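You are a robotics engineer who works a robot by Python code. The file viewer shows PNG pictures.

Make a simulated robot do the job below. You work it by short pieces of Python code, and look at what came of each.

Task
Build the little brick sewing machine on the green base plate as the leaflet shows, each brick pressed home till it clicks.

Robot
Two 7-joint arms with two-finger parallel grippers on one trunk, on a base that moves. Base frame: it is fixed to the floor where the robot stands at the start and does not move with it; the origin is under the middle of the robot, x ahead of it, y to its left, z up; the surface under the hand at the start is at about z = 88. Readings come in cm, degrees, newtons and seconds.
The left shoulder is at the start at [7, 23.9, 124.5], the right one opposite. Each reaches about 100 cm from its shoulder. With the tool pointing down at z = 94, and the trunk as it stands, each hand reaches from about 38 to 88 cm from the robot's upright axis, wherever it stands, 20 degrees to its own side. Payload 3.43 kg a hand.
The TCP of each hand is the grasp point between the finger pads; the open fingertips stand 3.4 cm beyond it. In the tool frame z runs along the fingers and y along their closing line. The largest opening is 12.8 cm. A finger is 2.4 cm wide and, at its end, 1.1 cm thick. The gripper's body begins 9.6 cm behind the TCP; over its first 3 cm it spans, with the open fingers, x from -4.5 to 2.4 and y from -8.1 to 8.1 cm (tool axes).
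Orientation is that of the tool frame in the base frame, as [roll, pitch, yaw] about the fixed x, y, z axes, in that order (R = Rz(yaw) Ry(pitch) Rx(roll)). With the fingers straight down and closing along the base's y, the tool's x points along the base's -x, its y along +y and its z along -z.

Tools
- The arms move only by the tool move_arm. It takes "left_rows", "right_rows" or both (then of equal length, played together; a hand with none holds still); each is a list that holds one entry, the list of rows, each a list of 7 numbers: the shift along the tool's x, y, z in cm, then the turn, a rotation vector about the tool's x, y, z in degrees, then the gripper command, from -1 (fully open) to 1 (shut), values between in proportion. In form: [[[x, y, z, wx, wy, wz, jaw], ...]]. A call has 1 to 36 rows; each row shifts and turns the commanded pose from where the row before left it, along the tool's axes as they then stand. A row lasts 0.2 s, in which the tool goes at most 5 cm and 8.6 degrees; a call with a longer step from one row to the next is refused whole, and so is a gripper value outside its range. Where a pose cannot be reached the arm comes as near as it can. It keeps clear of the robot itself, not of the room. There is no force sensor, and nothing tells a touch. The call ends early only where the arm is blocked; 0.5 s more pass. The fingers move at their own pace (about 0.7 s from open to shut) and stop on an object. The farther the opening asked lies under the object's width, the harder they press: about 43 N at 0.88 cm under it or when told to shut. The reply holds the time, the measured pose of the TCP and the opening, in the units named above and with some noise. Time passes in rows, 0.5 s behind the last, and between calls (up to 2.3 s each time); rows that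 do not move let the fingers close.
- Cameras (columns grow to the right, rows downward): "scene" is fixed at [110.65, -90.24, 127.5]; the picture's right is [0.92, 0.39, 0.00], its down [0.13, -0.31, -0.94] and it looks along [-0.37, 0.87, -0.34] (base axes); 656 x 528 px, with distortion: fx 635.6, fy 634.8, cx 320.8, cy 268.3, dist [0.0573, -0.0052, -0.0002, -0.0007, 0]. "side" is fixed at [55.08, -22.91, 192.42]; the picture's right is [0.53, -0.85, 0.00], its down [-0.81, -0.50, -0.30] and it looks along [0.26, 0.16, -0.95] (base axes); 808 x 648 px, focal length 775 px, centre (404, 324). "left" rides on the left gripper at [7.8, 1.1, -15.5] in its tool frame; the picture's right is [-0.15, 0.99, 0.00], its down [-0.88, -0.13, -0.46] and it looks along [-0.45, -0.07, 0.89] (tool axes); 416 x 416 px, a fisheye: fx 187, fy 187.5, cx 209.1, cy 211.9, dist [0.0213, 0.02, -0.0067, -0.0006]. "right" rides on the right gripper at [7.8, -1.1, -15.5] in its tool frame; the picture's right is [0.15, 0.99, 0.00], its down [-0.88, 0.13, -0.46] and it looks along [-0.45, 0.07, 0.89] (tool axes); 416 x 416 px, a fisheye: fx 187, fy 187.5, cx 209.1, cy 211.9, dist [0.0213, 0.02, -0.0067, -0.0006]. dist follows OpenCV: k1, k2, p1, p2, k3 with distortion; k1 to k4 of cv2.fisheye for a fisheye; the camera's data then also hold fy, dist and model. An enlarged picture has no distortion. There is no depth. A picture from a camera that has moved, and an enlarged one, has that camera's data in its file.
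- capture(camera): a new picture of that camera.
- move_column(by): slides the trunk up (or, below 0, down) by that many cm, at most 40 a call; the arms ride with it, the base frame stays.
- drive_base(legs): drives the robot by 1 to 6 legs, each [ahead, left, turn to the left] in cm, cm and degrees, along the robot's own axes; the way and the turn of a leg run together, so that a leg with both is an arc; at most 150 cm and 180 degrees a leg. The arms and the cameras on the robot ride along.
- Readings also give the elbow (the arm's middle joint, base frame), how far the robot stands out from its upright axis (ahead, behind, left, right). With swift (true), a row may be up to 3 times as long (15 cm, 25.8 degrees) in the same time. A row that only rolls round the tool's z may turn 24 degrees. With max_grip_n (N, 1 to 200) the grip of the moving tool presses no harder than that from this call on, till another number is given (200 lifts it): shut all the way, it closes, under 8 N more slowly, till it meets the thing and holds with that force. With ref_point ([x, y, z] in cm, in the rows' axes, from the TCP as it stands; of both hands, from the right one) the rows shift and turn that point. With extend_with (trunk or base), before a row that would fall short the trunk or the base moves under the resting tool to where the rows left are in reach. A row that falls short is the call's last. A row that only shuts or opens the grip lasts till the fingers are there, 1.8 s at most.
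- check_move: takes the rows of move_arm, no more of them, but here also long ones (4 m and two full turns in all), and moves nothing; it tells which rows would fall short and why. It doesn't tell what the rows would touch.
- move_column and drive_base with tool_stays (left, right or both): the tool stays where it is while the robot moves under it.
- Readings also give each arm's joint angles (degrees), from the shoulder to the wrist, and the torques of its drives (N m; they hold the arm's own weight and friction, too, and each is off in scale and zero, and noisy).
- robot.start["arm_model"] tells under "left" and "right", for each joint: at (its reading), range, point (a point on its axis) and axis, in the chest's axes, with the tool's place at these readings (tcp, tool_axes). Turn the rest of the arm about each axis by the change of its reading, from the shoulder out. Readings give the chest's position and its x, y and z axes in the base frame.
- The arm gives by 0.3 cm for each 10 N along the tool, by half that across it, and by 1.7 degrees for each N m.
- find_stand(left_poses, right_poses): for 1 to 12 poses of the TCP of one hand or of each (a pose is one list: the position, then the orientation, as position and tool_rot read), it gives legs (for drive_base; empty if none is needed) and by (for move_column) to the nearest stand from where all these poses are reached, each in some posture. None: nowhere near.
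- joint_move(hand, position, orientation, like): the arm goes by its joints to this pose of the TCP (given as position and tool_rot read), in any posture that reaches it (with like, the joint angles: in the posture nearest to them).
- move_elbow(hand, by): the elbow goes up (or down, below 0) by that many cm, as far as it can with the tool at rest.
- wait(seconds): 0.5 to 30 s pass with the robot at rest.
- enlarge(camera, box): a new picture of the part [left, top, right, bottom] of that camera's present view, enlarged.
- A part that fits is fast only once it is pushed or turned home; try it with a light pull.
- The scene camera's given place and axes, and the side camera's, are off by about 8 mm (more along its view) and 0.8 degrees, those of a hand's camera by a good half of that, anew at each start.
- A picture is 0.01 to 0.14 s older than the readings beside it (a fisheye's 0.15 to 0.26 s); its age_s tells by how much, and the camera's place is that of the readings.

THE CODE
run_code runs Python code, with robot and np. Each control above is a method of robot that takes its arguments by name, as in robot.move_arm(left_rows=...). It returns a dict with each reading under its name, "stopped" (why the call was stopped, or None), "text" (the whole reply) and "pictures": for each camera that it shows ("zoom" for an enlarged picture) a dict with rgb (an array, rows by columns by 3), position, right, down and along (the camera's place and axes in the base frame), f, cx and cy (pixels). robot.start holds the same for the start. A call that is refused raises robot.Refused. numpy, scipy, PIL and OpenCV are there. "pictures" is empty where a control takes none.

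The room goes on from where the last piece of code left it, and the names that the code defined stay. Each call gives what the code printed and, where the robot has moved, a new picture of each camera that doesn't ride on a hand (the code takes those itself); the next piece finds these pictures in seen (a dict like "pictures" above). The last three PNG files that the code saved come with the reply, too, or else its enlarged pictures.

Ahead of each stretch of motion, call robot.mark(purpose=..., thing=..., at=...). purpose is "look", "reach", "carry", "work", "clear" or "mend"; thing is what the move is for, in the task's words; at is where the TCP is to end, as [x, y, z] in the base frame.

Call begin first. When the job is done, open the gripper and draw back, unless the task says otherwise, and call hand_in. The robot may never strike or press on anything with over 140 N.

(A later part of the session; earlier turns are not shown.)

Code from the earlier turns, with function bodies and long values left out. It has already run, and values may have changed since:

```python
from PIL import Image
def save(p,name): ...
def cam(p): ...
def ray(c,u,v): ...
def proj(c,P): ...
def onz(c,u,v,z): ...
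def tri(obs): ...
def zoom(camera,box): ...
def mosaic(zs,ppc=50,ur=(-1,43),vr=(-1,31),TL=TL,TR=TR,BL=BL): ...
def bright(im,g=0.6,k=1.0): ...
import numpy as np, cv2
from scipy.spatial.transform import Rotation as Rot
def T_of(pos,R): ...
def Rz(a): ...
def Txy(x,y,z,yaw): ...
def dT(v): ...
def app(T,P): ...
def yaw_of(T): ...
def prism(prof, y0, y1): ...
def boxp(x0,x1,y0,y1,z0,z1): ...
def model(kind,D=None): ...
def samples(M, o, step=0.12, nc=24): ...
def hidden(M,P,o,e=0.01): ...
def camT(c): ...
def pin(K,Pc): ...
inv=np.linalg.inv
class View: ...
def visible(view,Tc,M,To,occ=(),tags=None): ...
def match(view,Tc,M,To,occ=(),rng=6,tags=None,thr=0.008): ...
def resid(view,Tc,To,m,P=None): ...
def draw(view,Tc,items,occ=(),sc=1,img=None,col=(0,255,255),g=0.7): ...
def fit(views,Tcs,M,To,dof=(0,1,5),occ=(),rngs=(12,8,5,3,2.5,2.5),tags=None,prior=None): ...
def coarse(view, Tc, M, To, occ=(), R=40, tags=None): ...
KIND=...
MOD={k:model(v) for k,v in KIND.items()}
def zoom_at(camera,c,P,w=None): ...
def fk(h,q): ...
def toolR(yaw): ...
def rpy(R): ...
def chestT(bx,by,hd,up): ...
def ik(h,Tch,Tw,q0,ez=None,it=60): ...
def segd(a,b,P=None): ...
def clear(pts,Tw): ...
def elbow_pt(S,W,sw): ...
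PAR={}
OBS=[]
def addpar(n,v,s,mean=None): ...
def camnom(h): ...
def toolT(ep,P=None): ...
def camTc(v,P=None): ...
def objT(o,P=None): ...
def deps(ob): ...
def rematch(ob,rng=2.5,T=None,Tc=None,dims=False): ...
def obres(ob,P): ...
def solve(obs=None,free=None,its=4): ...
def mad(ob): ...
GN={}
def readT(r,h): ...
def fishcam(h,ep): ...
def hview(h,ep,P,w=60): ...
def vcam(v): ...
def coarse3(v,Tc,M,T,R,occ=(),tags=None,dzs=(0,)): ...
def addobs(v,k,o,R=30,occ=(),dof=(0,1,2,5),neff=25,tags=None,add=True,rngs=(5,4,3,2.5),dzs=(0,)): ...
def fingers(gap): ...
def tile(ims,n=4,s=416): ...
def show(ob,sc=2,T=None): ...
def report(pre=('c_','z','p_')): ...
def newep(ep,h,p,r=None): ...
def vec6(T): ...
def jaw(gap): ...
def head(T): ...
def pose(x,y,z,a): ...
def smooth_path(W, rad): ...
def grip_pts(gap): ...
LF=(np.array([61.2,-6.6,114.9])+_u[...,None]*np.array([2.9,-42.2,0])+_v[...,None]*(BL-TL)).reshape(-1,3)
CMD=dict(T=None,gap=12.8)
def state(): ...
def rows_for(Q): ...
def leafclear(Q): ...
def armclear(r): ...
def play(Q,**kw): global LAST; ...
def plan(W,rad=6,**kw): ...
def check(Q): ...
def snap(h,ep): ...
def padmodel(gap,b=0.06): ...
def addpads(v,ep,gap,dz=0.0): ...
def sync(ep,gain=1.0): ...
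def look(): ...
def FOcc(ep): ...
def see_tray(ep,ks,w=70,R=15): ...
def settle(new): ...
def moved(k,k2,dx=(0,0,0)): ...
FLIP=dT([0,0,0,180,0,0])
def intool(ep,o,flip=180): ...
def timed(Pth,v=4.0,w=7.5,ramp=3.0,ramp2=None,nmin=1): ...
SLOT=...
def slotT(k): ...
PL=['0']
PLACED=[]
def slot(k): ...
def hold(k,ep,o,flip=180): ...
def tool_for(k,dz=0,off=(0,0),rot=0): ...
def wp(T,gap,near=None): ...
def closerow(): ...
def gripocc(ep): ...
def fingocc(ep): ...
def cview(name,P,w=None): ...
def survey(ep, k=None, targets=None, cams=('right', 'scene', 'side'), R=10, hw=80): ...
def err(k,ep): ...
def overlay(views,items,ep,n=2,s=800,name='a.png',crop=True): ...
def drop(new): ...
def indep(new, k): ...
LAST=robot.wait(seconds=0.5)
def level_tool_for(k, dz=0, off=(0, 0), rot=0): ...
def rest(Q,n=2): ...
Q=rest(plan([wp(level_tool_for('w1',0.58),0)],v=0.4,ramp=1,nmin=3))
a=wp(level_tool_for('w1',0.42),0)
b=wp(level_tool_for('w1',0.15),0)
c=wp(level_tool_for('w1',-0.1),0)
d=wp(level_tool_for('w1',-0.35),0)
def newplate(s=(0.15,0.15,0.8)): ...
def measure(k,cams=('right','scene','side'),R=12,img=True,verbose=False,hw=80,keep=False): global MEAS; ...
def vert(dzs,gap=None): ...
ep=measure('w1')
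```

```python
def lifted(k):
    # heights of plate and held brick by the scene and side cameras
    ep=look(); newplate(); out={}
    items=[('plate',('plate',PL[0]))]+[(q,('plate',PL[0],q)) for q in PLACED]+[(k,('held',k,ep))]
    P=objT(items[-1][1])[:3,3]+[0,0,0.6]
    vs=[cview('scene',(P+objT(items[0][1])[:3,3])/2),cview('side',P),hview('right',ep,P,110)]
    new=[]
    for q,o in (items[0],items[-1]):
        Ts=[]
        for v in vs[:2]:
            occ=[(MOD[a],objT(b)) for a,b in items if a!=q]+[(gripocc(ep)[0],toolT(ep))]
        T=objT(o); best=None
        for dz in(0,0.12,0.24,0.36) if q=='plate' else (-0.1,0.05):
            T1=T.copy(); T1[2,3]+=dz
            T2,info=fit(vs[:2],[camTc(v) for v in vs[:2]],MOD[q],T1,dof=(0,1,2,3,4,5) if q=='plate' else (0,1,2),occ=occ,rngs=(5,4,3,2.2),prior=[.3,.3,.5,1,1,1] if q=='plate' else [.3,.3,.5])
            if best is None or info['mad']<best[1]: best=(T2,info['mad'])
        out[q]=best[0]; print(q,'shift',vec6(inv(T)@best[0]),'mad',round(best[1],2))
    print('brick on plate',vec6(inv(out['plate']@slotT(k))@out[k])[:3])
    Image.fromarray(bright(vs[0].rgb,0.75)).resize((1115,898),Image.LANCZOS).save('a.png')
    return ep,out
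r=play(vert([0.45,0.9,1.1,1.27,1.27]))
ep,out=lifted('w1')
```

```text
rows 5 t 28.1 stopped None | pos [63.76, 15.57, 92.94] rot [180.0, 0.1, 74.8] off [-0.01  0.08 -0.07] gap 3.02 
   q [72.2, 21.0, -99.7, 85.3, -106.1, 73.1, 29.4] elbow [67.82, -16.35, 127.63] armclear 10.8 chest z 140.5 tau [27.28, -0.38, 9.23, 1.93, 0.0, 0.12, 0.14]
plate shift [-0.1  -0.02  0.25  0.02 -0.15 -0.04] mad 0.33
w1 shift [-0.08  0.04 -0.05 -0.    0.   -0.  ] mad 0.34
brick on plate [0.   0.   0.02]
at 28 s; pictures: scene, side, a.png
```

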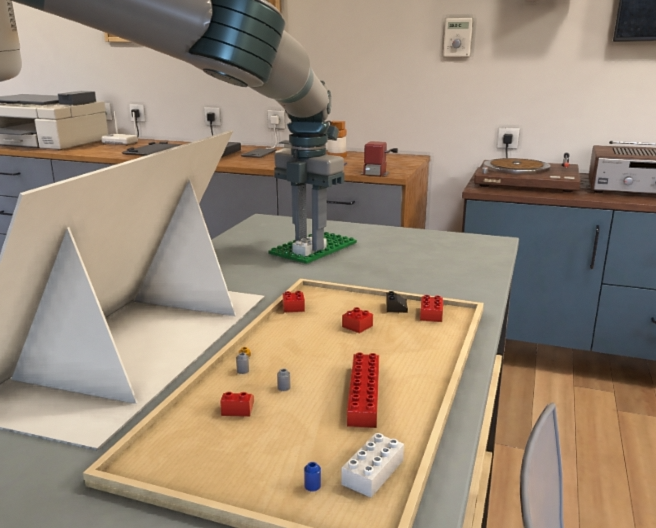

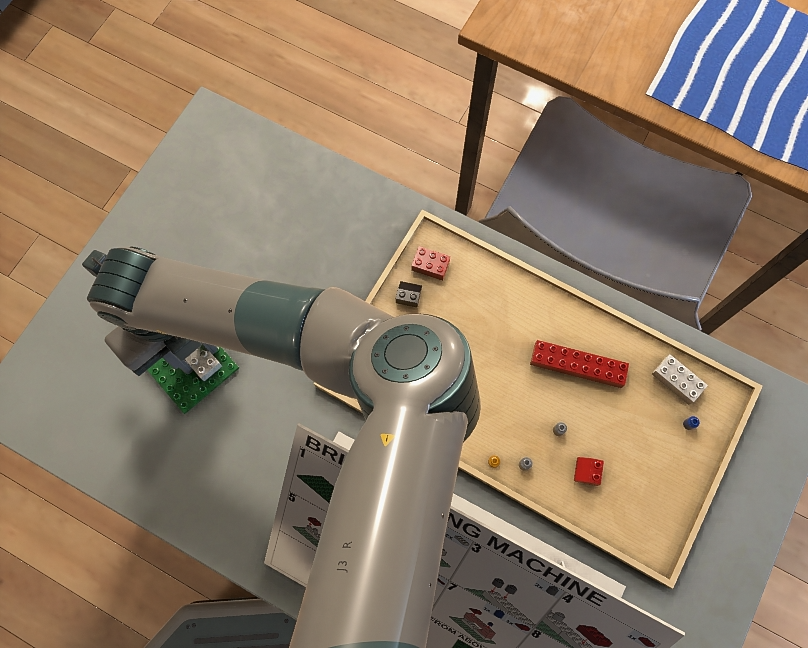

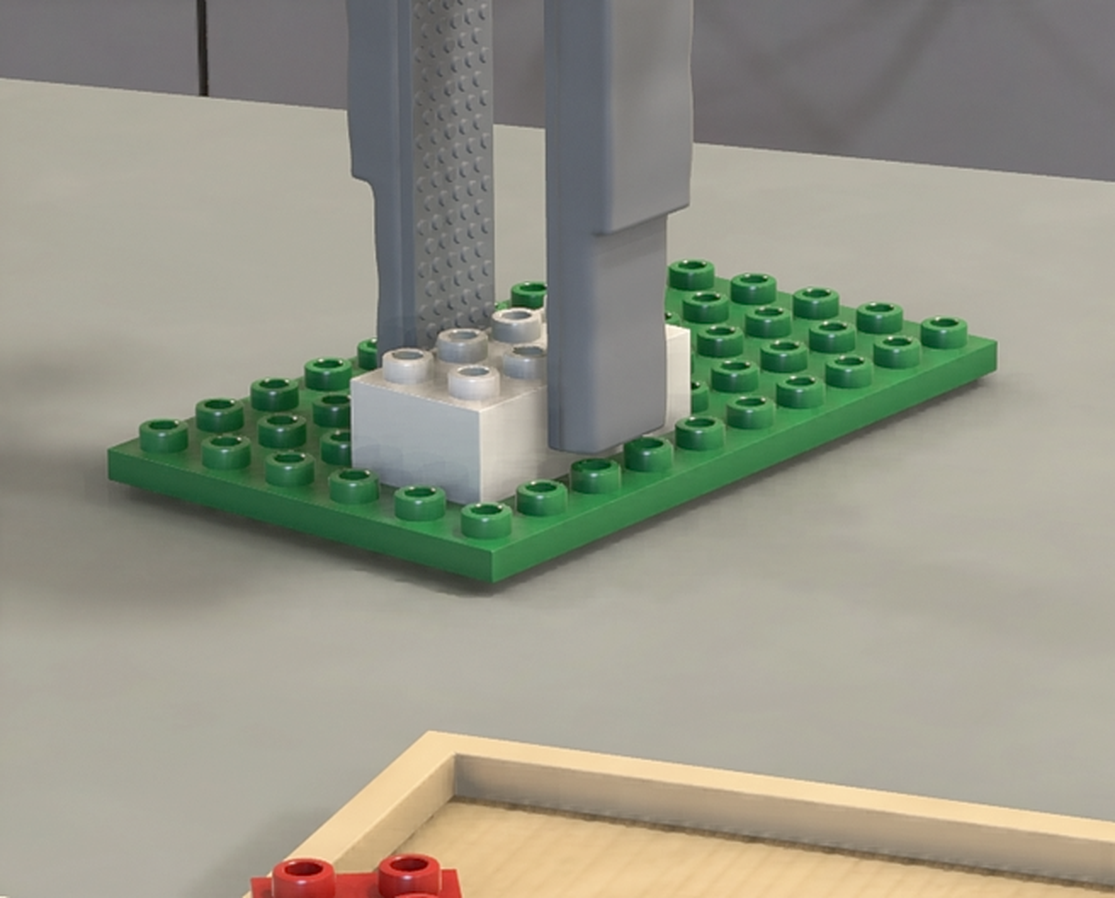

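```python
def predict(Q,r=None):
    r=r or LAST; A=np.array(r['chest axes']).T; u,_,vt=np.linalg.svd(A); Tch=T_of(r['chest position'],u@vt); q=np.array(r['right_joint angles']); cm=99; em=0
    for w in Q:
        q,e,pts=ik('right',Tch,pose(*w[:4]),q); em=max(em,e)
        cm=min(cm,segd(pts[1],pts[3],LF),segd(pts[3],pts[4],LF),segd(pts[4],pts[5],LF))
    return q,pts[3],cm,em
def check(Q):
    q,E,cm,em=predict(Q); lc=leafclear(Q); t=robot.check_move(right_rows=[rows_for(Q)[0]])['text']
    print('rows',len(Q),'hand-leaflet',round(lc,1),'arm axis-leaflet',round(cm,1),'pred q',np.round(q),'elbow',np.round(E),'|',t)
    return len(Q)<=36 and lc>2.0 and cm>8.5 and t.startswith('every')
def release(k,thing,down,gap):
    robot.mark(purpose='clear',thing=thing,at=[float(t) for t in np.array(state()[:3])+[0,0,7]])
    Q=np.vstack([vert([-down/2,-down,-down]),vert([-down],gap)]); r=play(Q); PLACED.append(k); return r
def graspT(k,yaw,tip=0.75,ox=0,oy=0):
    x,y,_=PAR['o_'+k]; T=pose(x,y,PAR['ztray'][0]+tip+3.4,yaw); return T@dT([ox,oy,0,0,0,0])
r=release('w1','first white 2x4 brick',0.28,4.8)
g=wp(graspT('w2',PAR['o_w2'][2]+180),4.8); s=state(); print(g)
Q=rest(plan([[s[0],s[1],101,s[3],4.8],[77,0,103,76,4.8],[g[0],g[1],102,g[3],4.8],[g[0],g[1],95.3,g[3],4.8]],rad=[5,10,5],ramp=4,ramp2=6))
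if check(Q):
    robot.mark(purpose='reach',thing='second white 2x4 brick',at=[float(t) for t in g[:3]]); r=play(Q)
    ep=look(); new=see_tray(ep,['w2','blue','r28'],w=90,R=20); settle(new); report(('c_r','z','n_'+ep))
    print('actual-cmd',vec6(inv(CMD['T'])@toolT(ep))); print('brick in tool',intool(ep,('tray','w2')))
    tile([show(ob) for ob in new],3,600).save('a.png')
```

```text
rows 4 t 29.3 stopped None | pos [63.84, 15.54, 92.74] rot [-180.0, -0.2, 75.0] off [0.07 0.05 0.01] gap 4.84 
   q [72.0, 21.3, -99.8, 85.6, -106.6, 72.6, 29.1] elbow [68.03, -16.63, 127.08] armclear 10.6 chest z 140.5 tau [25.61, -1.2, 8.54, 0.28, -0.16, 0.21, 0.19]
[np.float64(95.85843491634415), np.float64(-41.69329558717679), np.float64(92.87747481878945), np.float64(79.15355302950059), 4.8]
rows 27 hand-leaflet 9.4 arm axis-leaflet 10.8 pred q [ 69.  67. -97.  54. -81.  64. -58.] elbow [ 66. -50. 133.] | every row is in reach
rows 27 t 35.5 stopped None | pos [96.13, -41.59, 95.01] rot [179.9, -0.3, 79.2] off [ 0.27  0.1  -0.29] gap 4.84 
   q [68.7, 67.8, -96.5, 55.1, -80.9, 63.6, -57.8] elbow [66.09, -50.02, 133.44] armclear 17.7 chest z 140.43 tau [16.98, 7.08, 6.62, -2.62, -0.22, 0.18, 0.21]
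w2 [-0.09  0.06  0.04] 0.21 676
r28 [-0.07  0.05  0.03] 0.21 1149
mad [0.22, 0.22]
c_right [ 0.27  0.1   0.89  0.72  0.17 -0.05] [0.02 0.03 0.02 0.04 0.04 0.04]
ztray [88.73] [0.03]
ztab [87.92] [0.03]
n_R13 [-0.03  0.07  0.01 -0.   -0.   -0.02] [0.03 0.03 0.02 0.06 0.05 0.03]
actual-cmd [ 0.05  0.24  0.3  -0.02  0.22 -0.05]
brick in tool [-0.06 -0.26  6.27  0.02 -0.22  0.03]
at 36 s; pictures: scene, side, a.png
```

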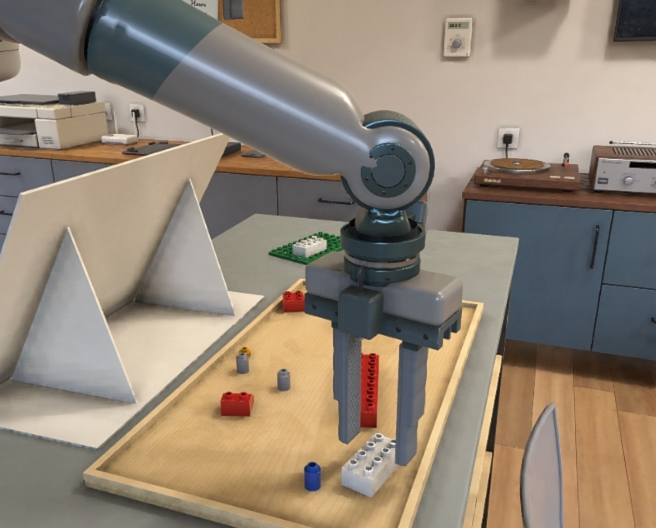

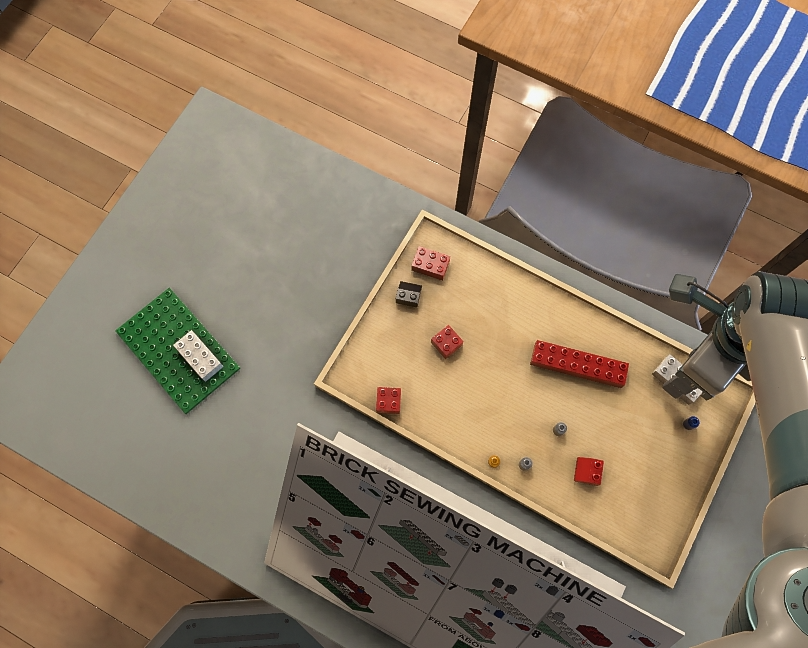

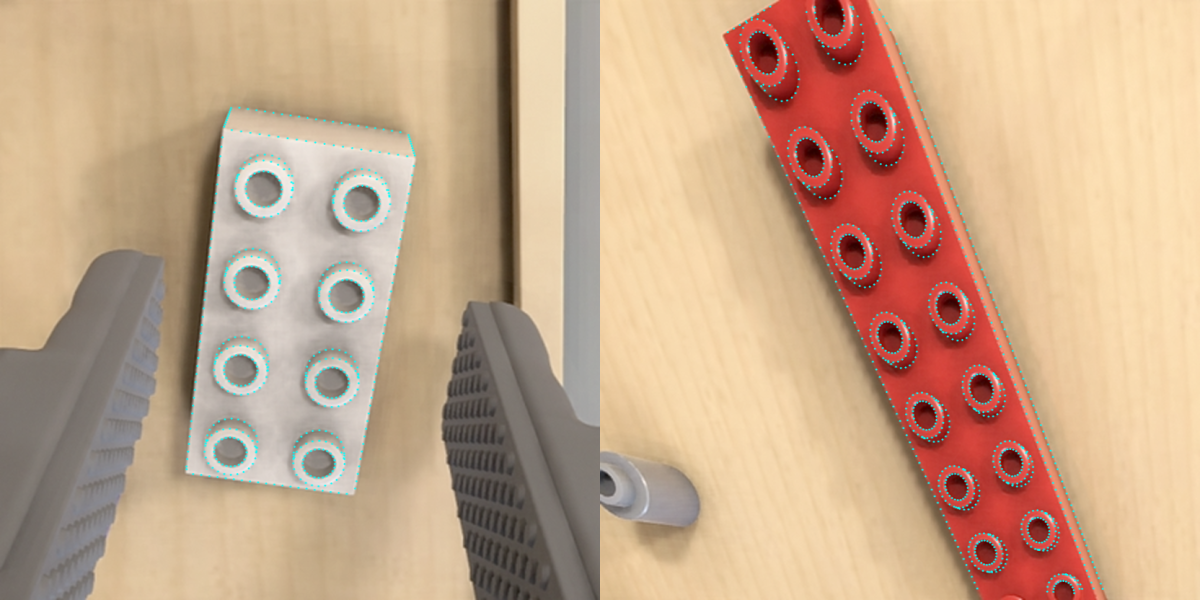

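```python
CORR=dict(p=np.zeros(3),r=np.zeros(3))
def sync(ep,gain=1.0):
    T0=CMD['T']; T=T0@dT(gain*vec6(inv(T0)@toolT(ep)))
    CORR['p']=CORR['p']+T[:3,3]-T0[:3,3]; CORR['r']=CORR['r']+Rot.from_matrix(T[:3,:3]@T0[:3,:3].T).as_rotvec()
    CMD['T']=T; CMD['yaw']+=(yaw_of(T)-CMD['yaw']+180)%360-180
def setcorr(c):
    T=CMD['T'].copy(); T[:3,3]+=c['p']-CORR['p']; T[:3,:3]=Rot.from_rotvec(c['r']-CORR['r']).as_matrix()@T[:3,:3]
    CORR.update(p=c['p'].copy(),r=c['r'].copy()); CMD['T']=T; CMD['yaw']+=(yaw_of(T)-CMD['yaw']+180)%360-180
SAVED=dict(plate={k:v.copy() for k,v in CORR.items()})
def savecorr(n): SAVED[n]={k:v.copy() for k,v in CORR.items()}; print('corr',n,CORR['p'],np.degrees(CORR['r']))
def plate_now(ep,img=False):
    newplate((0.3,0.3,1.5)); new,views,items=survey(ep,None,R=12,cams=('scene','side'))
    for it in range(2):
        solve(new,['p_'+PL[0]],its=2)
        for ob in new: rematch(ob,2.2)
    print('plate',PAR['p_'+PL[0]],[(ob['v'].name[:2],ob['k'],mad(ob)) for ob in new]); drop(new)
    if img: overlay(views,items,ep,n=2,s=800,name='b.png')
    return new,views
def grasp(k,ep,yaw,thing,gap,tip=0.75,ox=0,oy=0,flip=180,gap2=None,name=None):
    sync(ep); savecorr(k); T=graspT(k,yaw,tip,ox,oy); g=wp(T,gap2 or gap); s=state()
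    robot.mark(purpose='reach',thing=thing,at=[float(t) for t in g[:3]])
    mid=list(g); mid[2]=s[2]-0.6; mid[4]=gap2 or gap
    Q=plan([mid,g],rad=0.5,v=0.7,ramp=1.5,ramp2=2); Q=np.vstack([Q,Q[-1:],[g[:4]+[0]]])
    r=play(Q); n=name or k
    O=objT(('tray',k)); v=inv(T)@O
    if KIND[k][0]=='round': GN[n]=T_of([v[0,3],0,v[2,3]],np.eye(3))@FLIP@dT([0,0,0,0,0,-flip])
    else: GN[n]=T_of([v[0,3],0,v[2,3]],np.eye(3))@FLIP@dT([0,0,0,0,0,-flip])
    addpar('g_'+n,np.zeros(6),[0.15,0.1,0.15,0.4,0.6,0.4] if KIND[k][0]!='round' else [0.2,0.1,0.2,0.7,1.5,0.001])
    return r
plate_now(ep)
r=grasp('w2',ep,PAR['o_w2'][2]+180,'second white 2x4 brick',4.8)
assert 2.8<r['right_finger_gap']<3.3
setcorr(SAVED['plate'])
h=wp(level_tool_for('w2',1.0,(-0.55,0)),0); s=state(); h1=wp(level_tool_for('w2',7.5,(-0.9,0)),0); h2=wp(level_tool_for('w2',3.2,(-0.8,0)),0); print(h)
Q=rest(plan([[s[0],s[1],101,s[3],0],[77,0,103,76,0],h1,h2,h],rad=[5,10,4,1],ramp=4,ramp2=8),3)
if check(Q):
    robot.mark(purpose='carry',thing='second white 2x4 brick',at=[float(t) for t in level_tool_for('w2',0)[:3,3]]); r=play(Q)
    ep=measure('w2',R=16)
```

```text
plate [  63.16   19.09 -105.25] [('sc', 'plate', 0.37), ('si', 'plate', 0.29), ('si', 'w1', 0.41)]
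corr w2 [ 0.25 -0.   -0.3 ] [ 0.21 -0.07  0.05]
rows 7 t 37.8 stopped None | pos [95.8, -41.48, 93.09] rot [-179.8, -0.1, 79.3] off [-0.04  0.2   0.21] gap 3.02 
   q [66.5, 66.6, -96.4, 53.6, -80.2, 61.9, -58.2] elbow [66.34, -49.33, 132.03] armclear 16.6 chest z 140.43 tau [15.9, 8.47, 6.79, -2.9, -0.06, 0.14, 0.14]
[np.float64(65.6877357244061), np.float64(22.290814138076723), np.float64(93.70190914648008), np.float64(74.75003756757854), 0]
rows 30 hand-leaflet 9.9 arm axis-leaflet 12.2 pred q [  73.   12.  -98.   68. -102.   73.   21.] elbow [ 65. -10. 128.] | every row is in reach
rows 30 t 44.6 stopped None | pos [65.74, 22.46, 93.75] rot [-179.9, -0.3, 74.8] off [0.05 0.17 0.05] gap 3.02 
   q [73.7, 12.4, -99.0, 70.1, -101.6, 72.6, 21.7] elbow [66.12, -10.4, 128.3] armclear 12.6 chest z 140.48 tau [27.58, -1.96, 8.7, 0.38, -0.18, -0.1, 0.17]
fits 11 median mad 0.42 poor [('sc', 'w1', 0.68), ('si', 'w2', 0.68)]
   ('right',) [-0.59 -0.09  1.   -0.06  0.17  0.32]
   ('scene', 'side') [-0.54 -0.04  0.97 -0.06  0.17  0.15]
err [-0.57 -0.08  0.95 -0.06  0.17  0.44] grip [ 0.15  0.01 -0.14  0.06 -0.16  0.23]
plate [  63.17   19.09 -105.33] n [ 0.04 -0.06  0.01  0.06  0.02 -0.01] actual-cmd [ 0.14 -0.07 -0.09  0.11  0.33 -0.13]
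at 45 s; pictures: scene, side, a.png
```

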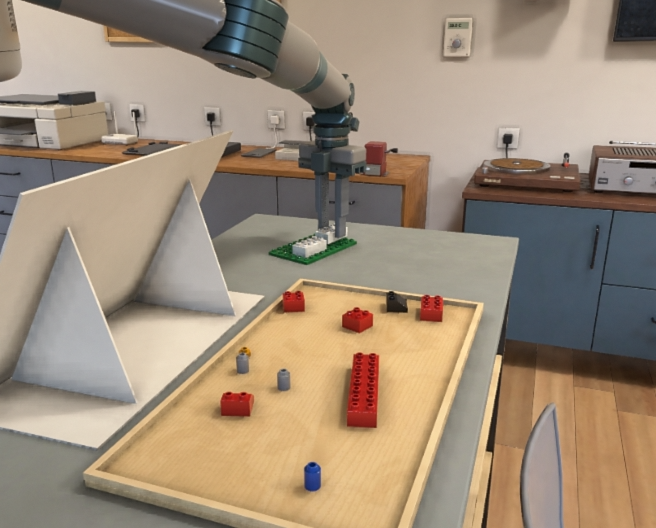

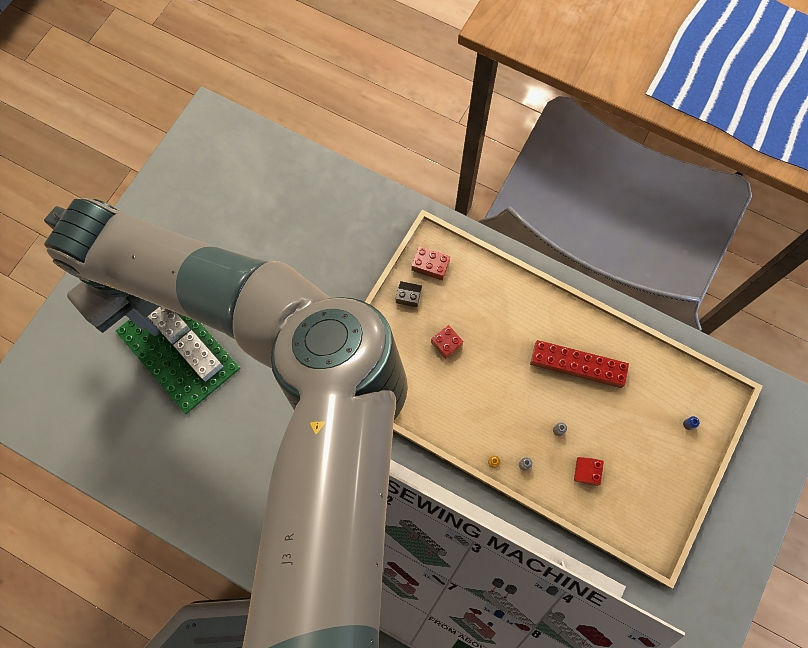

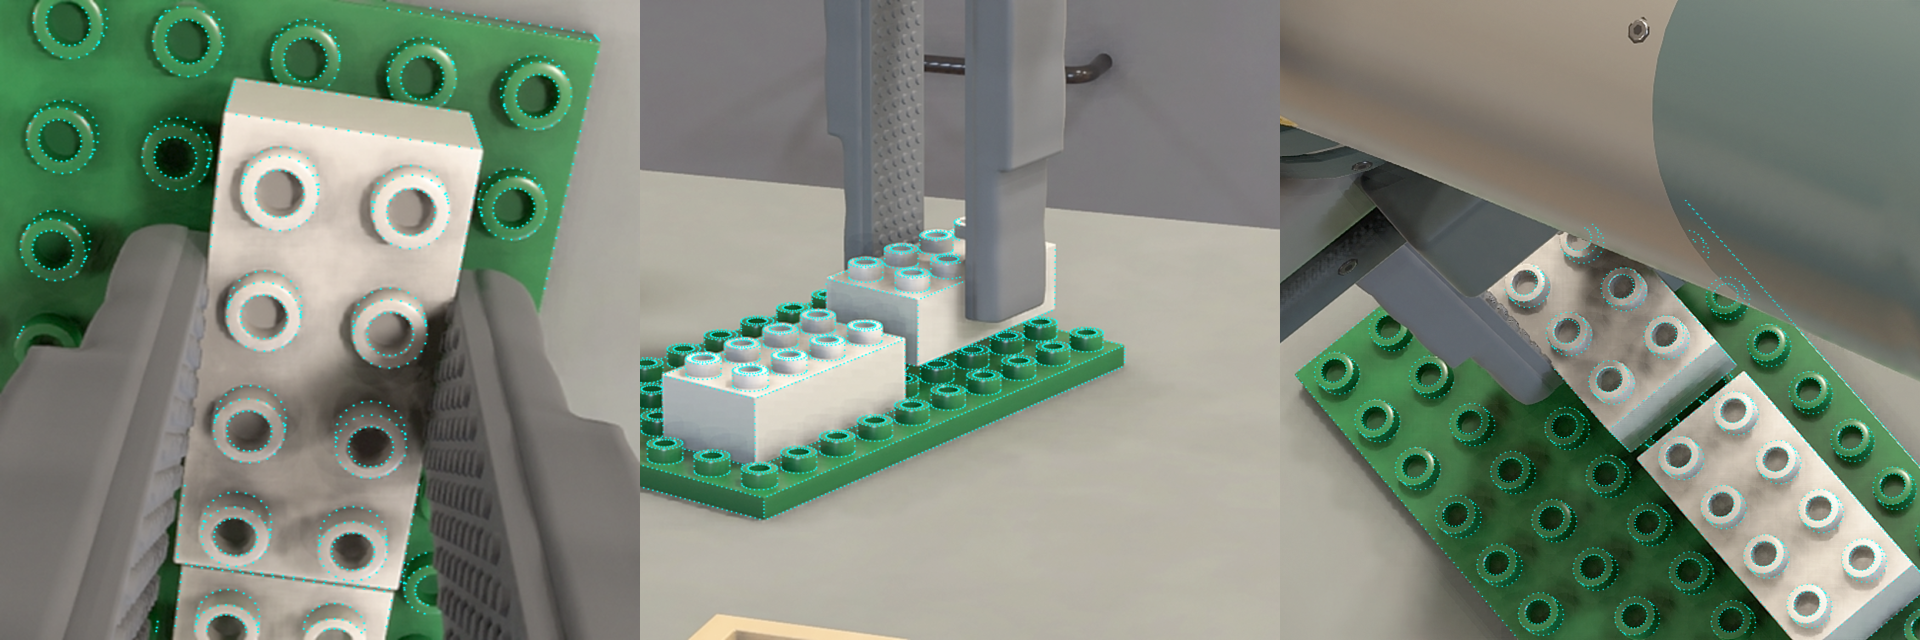

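```python
sync(ep)
Q=rest(plan([wp(level_tool_for('w2',0.62,(-0.04,0)),0)],v=0.35,ramp=1,nmin=3),3); r=play(Q)
ep=measure('w2')
```

```text
rows 6 t 45.9 stopped None | pos [65.68, 21.86, 93.41] rot [179.9, 0.0, 74.4] off [ 0.09 -0.08 -0.05] gap 3.02 
   q [73.5, 12.8, -99.2, 70.8, -101.9, 72.7, 22.6] elbow [65.76, -10.65, 127.8] armclear 12.4 chest z 140.48 tau [27.64, -2.13, 7.91, 0.45, -0.16, 0.12, 0.35]
fits 11 median mad 0.29 poor [('sc', 'w1', 0.57)]
   ('right',) [ 0.02  0.02  0.64 -0.04 -0.09 -0.18]
   ('scene', 'side') [ 0.04  0.02  0.6  -0.04 -0.09 -0.29]
err [ 0.04  0.02  0.6  -0.04 -0.09 -0.22] grip [ 0.13 -0.01 -0.11 -0.08 -0.05  0.06]
plate [  63.15   19.09 -105.27] n [ 0.02 -0.04 -0.01  0.02  0.01 -0.01] actual-cmd [-0.1   0.02  0.04 -0.05 -0.04 -0.01]
at 46 s; pictures: scene, side, a.png
```

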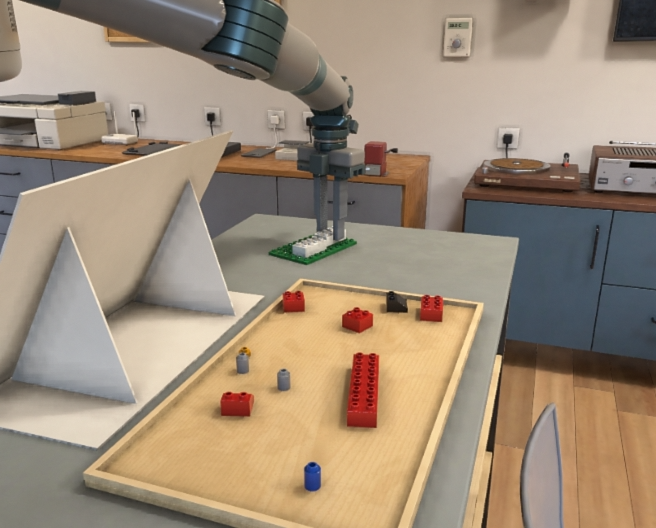

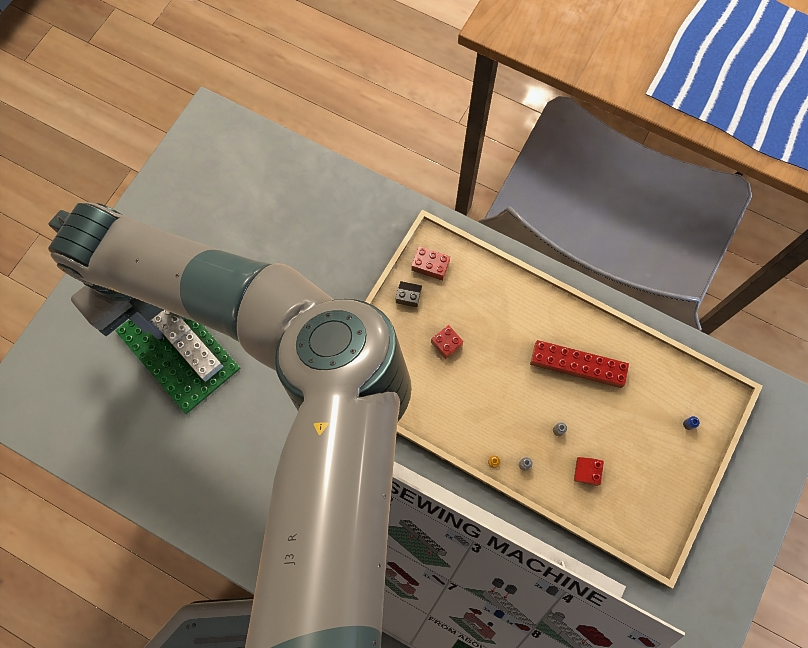

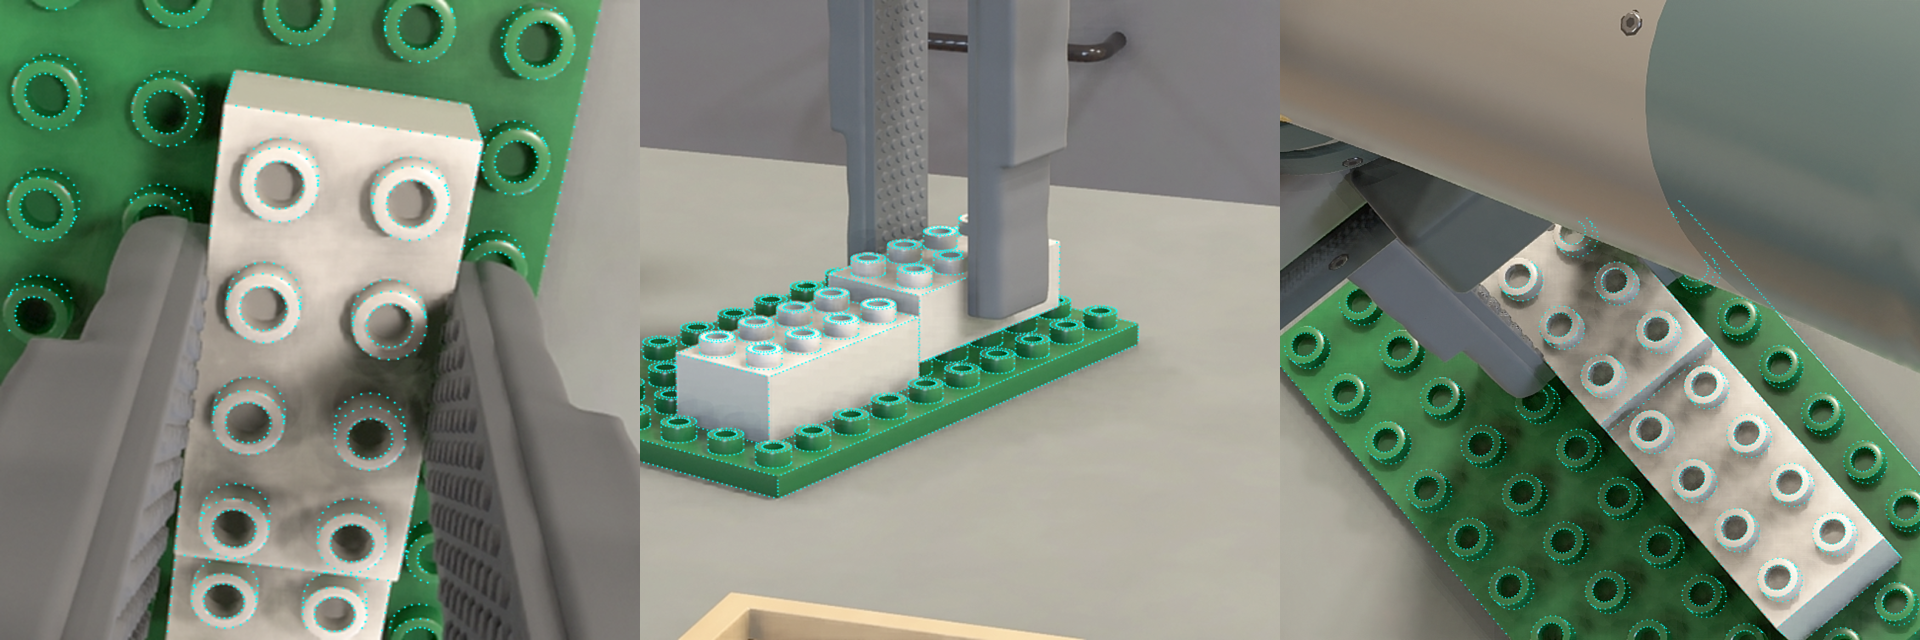

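```python
def press(k,ep,thing,depth=0.95,off=(0,0),first=0.45,gain=1.0):
    sync(ep,gain); savecorr('plate')
    robot.mark(purpose='work',thing=thing,at=[float(t) for t in level_tool_for(k,0)[:3,3]])
    n=int(np.ceil((0.25+depth)/0.26)); zs=[first,0.25]+list(np.linspace(0.25,-depth,n+1)[1:])+[-depth]
    return play(np.array([wp(level_tool_for(k,z,off),0) for z in zs]))
r=press('w2',ep,'second white 2x4 brick')
ep=measure('w2')
```

```text
corr plate [-0.03  0.05  0.05] [ 0.3  -0.01  0.14]
rows 8 t 47.6 stopped None | pos [65.54, 21.88, 92.78] rot [179.8, 0.1, 74.4] off [-0.04  0.01  0.92] gap 3.02 
   q [72.9, 12.1, -99.3, 69.0, -101.9, 72.3, 21.7] elbow [65.25, -10.29, 127.39] armclear 11.9 chest z 140.45 tau [18.37, -2.46, 3.32, -0.55, -0.57, -1.35, 0.21]
fits 11 median mad 0.34 poor [('ri', 'w2', 0.84), ('sc', 'w2', 0.95), ('si', 'w2', 0.59)]
   ('right',) [-0.    0.01  0.26  0.11 -0.36  0.03]
   ('scene', 'side') [ 0.02  0.01  0.03  0.11 -0.36 -0.1 ]
err [ 0.07  0.02  0.07  0.11 -0.36 -0.01] grip [ 0.18  0.   -0.27 -0.08 -0.2   0.04]
plate [  63.19   19.07 -105.53] n [ 0.07  0.03 -0.18  0.01 -0.05  0.01] actual-cmd [-0.01  0.04 -1.18 -0.19 -0.16  0.25]
at 48 s; pictures: scene, side, a.png
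```

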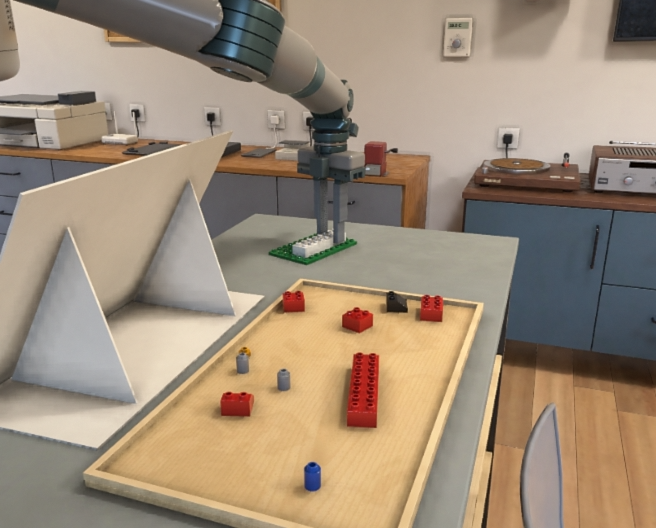

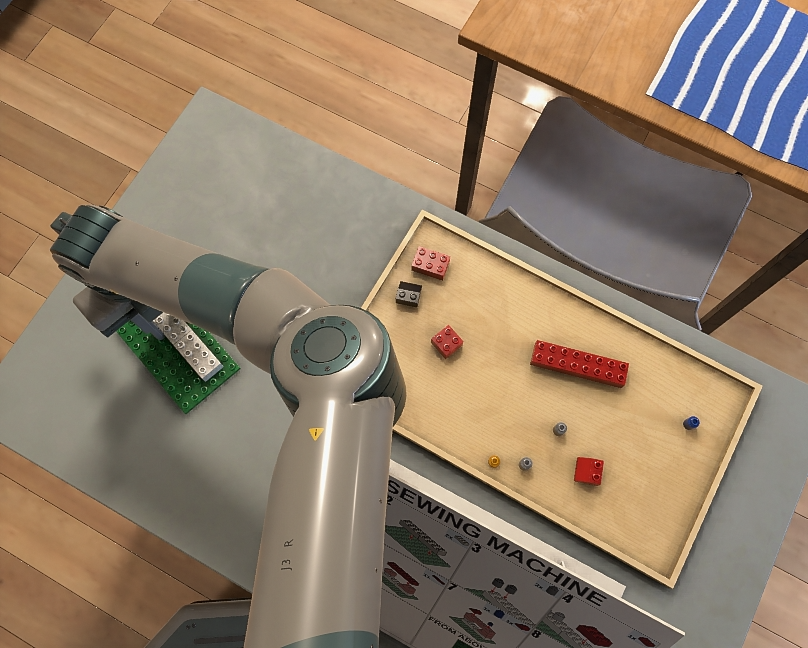

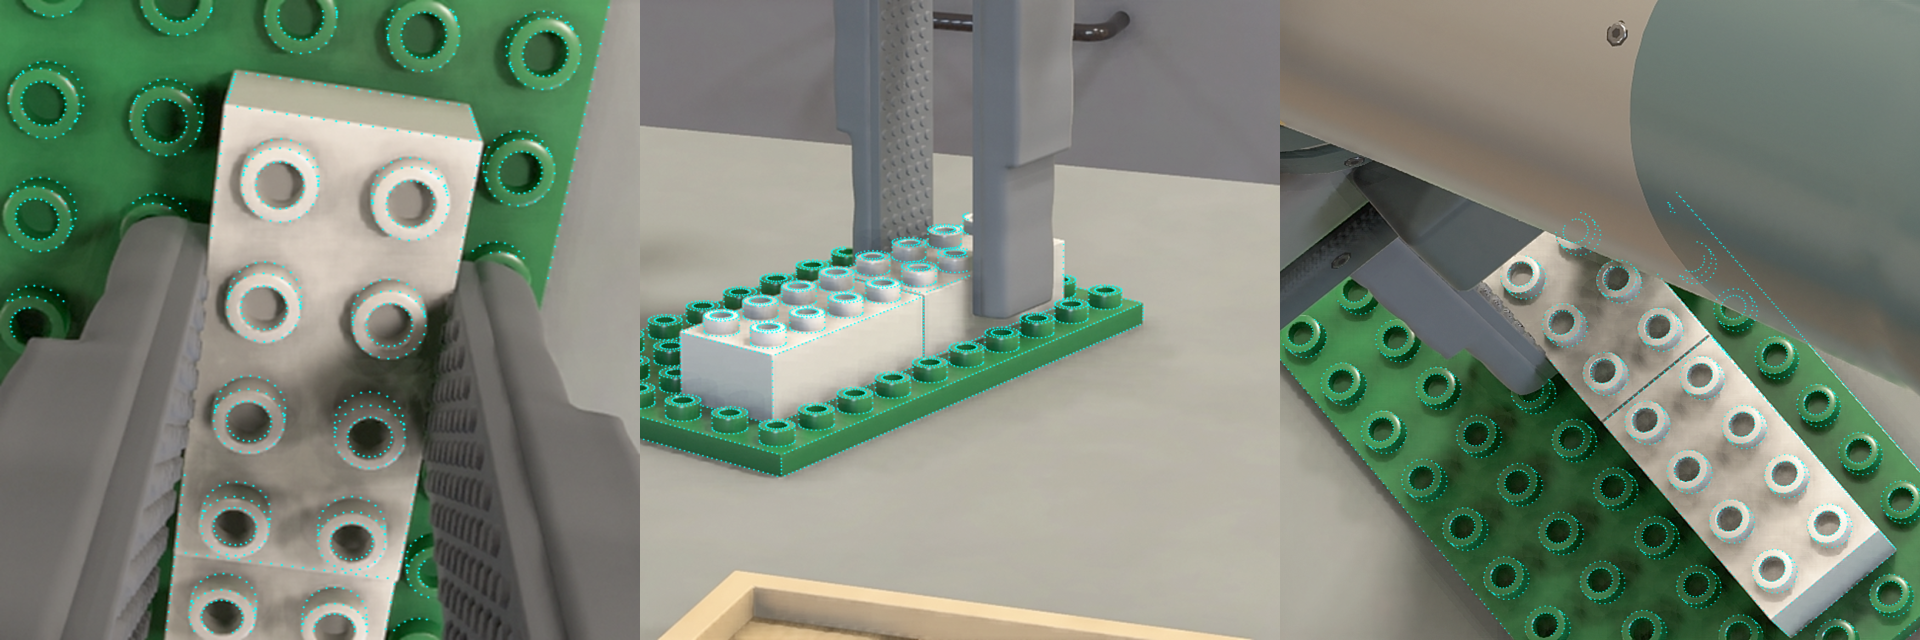

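```python
PAR['g_w2'][:]=[0.13,-0.01,-0.11,0,0,0]
r=play(vert([-0.12,-0.12,0.4,0.85,1.1,1.25,1.25,1.25]))
ep,out=lifted('w2')
```

```text
rows 8 t 49.3 stopped None | pos [65.53, 21.88, 93.04] rot [179.9, -0.1, 74.4] off [-0.05  0.01 -0.07] gap 3.02 
   q [73.2, 12.8, -99.3, 70.8, -102.1, 72.4, 22.6] elbow [65.69, -10.78, 127.55] armclear 12.2 chest z 140.39 tau [28.21, -2.22, 7.98, 0.32, -0.08, 0.27, 0.05]
plate shift [ 0.09 -0.06  0.26 -0.14  0.11  0.02] mad 0.33
w2 shift [ 0.01  0.02  0.04  0.   -0.    0.  ] mad 0.31
brick on plate [0.   0.02 0.02]
at 49 s; pictures: scene, side, a.png
```

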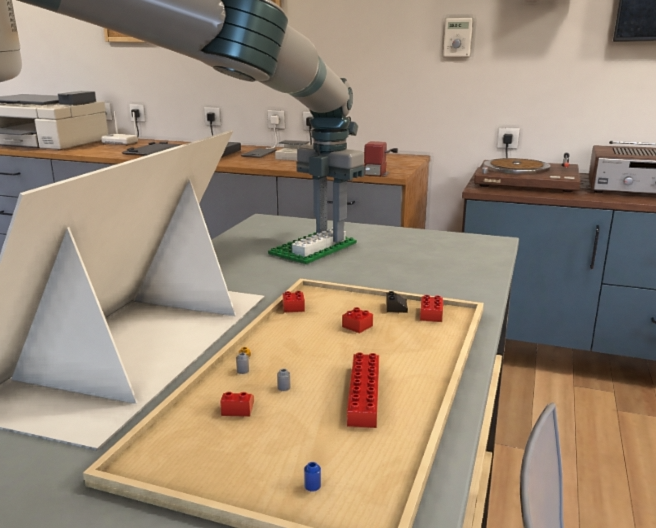

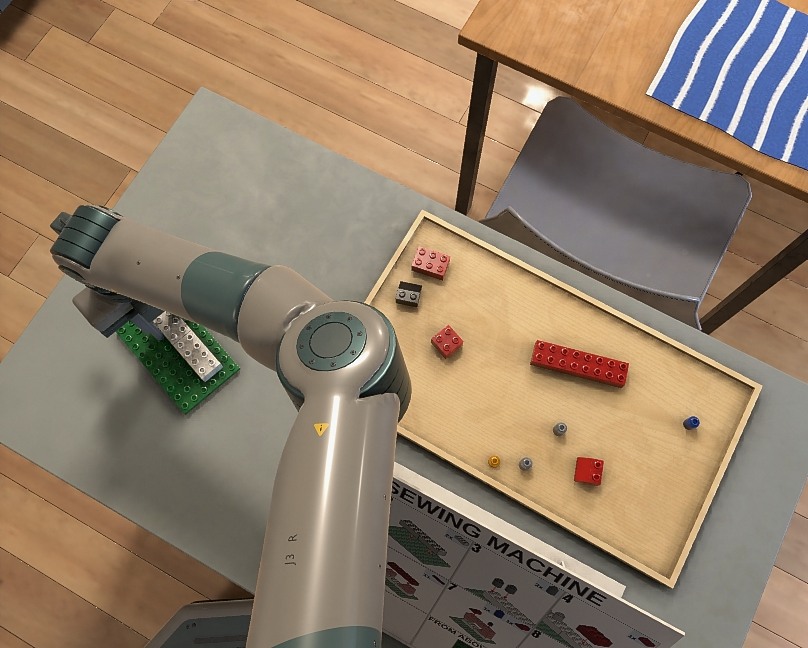

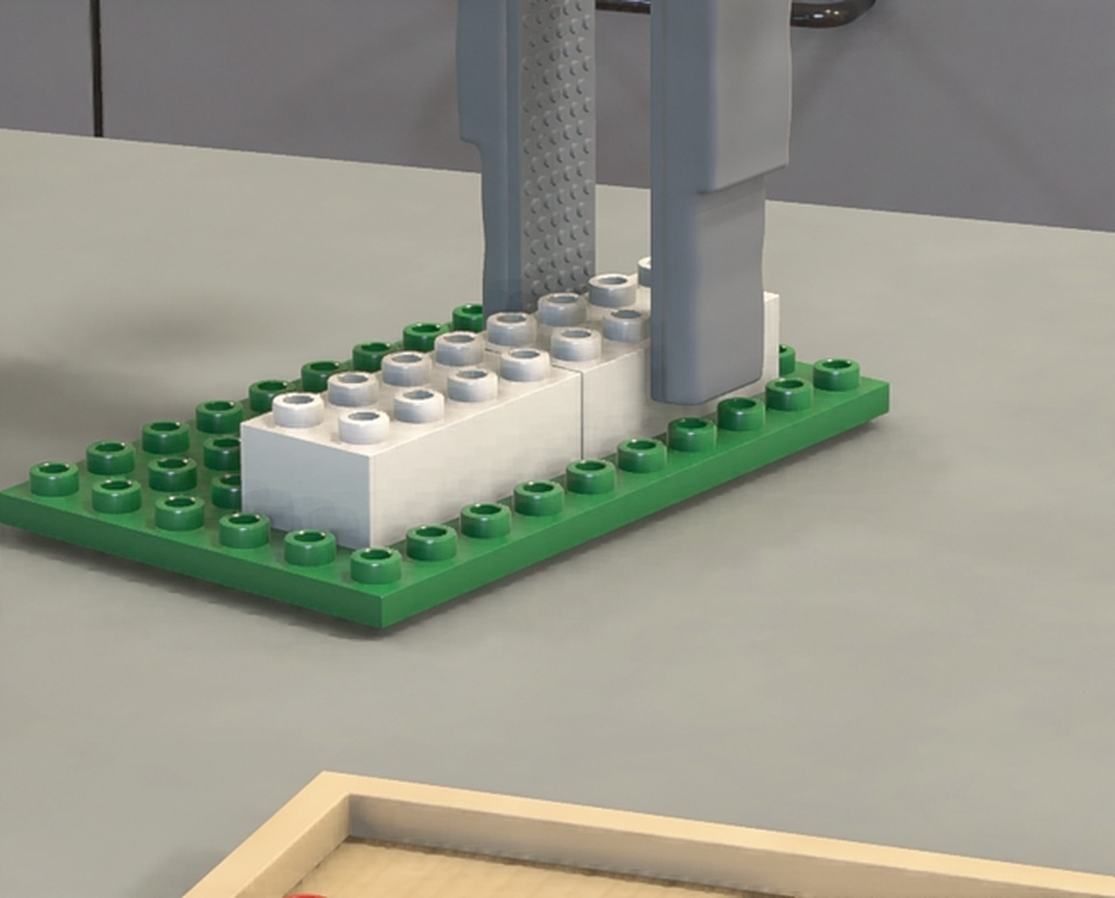

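```python
SLOT['g1']=(2,4,1,0); SLOT['g2']=(1,3,1,45)
def reach(k,yaw,thing,gap,via=None,zup=101,ox=0,oy=0,hover=None,others=(),gap0=None,w=80):
    global ep
    g=wp(graspT(k,yaw,ox=ox,oy=oy),gap,near=yaw); s=state(); zh=PAR['ztray'][0]+MOD[k]['h']+0.42+3.4+0.9 if hover is None else hover
    zz=max(zup,101); fy=lambda f:s[3]+f*(g[3]-s[3])
    via=via or [77,0]
    Q=rest(plan([[s[0],s[1],zup,s[3],s[4]],[via[0],via[1],zz+1,fy(0.55),gap],[g[0],g[1],101.5,g[3],gap],[g[0],g[1],zh,g[3],gap]],rad=[4,10,5],ramp=4,ramp2=6),3)
    if not check(Q): print('NOT MOVED'); return None
    robot.mark(purpose='reach',thing=thing,at=[float(t) for t in g[:3]]); r=play(Q)
    ep=look(); new=see_tray(ep,[k]+list(others),w=w,R=25); settle(new); report(('n_'+ep,'o_'+k))
    print('actual-cmd',vec6(inv(CMD['T'])@toolT(ep))); print('brick in tool',(inv(toolT(ep))@objT(('tray',k)))[:3,3],'yaw diff',(PAR['o_'+k][2]-yaw_of(toolT(ep))+45)%90-45)
    plate_now(ep); tile([show(ob) for ob in new],3,600).save('a.png'); return r
r=release('w2','second white 2x4 brick',0.28,4.8)
r=reach('g1',75,'first grey round brick',3.6,others=('g2','yel','r28'),via=[77,0])
```

```text
rows 4 t 50.4 stopped None | pos [65.65, 21.77, 92.89] rot [179.9, 0.0, 74.9] off [ 0.07 -0.1   0.06] gap 4.83 
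   q [73.0, 12.6, -99.3, 70.2, -102.1, 72.3, 21.9] elbow [65.74, -10.56, 127.41] armclear 12.0 chest z 140.4 tau [27.59, -2.64, 7.82, 0.07, -0.17, 0.23, 0.26]
rows 25 hand-leaflet 8.7 arm axis-leaflet 12.0 pred q [  73.   76. -103.   96.  -98.   61.  -16.] elbow [ 63. -55. 136.] | every row is in reach
rows 25 t 56.2 stopped None | pos [81.32, -31.3, 95.38] rot [179.7, 0.2, 74.7] off [ 0.05 -0.06  0.04] gap 3.63 
   q [69.3, 76.1, -99.1, 96.9, -99.7, 61.7, -15.2] elbow [63.13, -55.21, 135.45] armclear 15.4 chest z 140.79 tau [13.81, 5.47, 8.71, 0.13, -0.28, 0.19, 0.19]
g1 [0.01 0.13 0.14] 0.29 119
g2 [0.08 0.12 0.14] 0.16 118
yel [-0.08  0.05 -0.24] 0.29 118
r28 [0.02 0.06 0.  ] 0.2 1132
mad [0.4, 0.24, 0.28, 0.22]
o_g1 [ 81.27 -31.23   0.  ] [0.02 0.03 0.  ]
n_R18 [-0.06  0.01 -0.01  0.04 -0.02 -0.04] [0.02 0.02 0.02 0.05 0.06 0.03]
actual-cmd [-0.16  0.14 -0.07 -0.21 -0.18  0.19]
brick in tool [ 0.19 -0.17  6.68] yaw diff 15.189150789300115
plate [  63.14   19.08 -105.42] [('sc', 'plate', 0.39), ('si', 'plate', 0.32), ('si', 'w1', 0.35), ('si', 'w2', 0.28)]
at 56 s; pictures: scene, side, a.png
```

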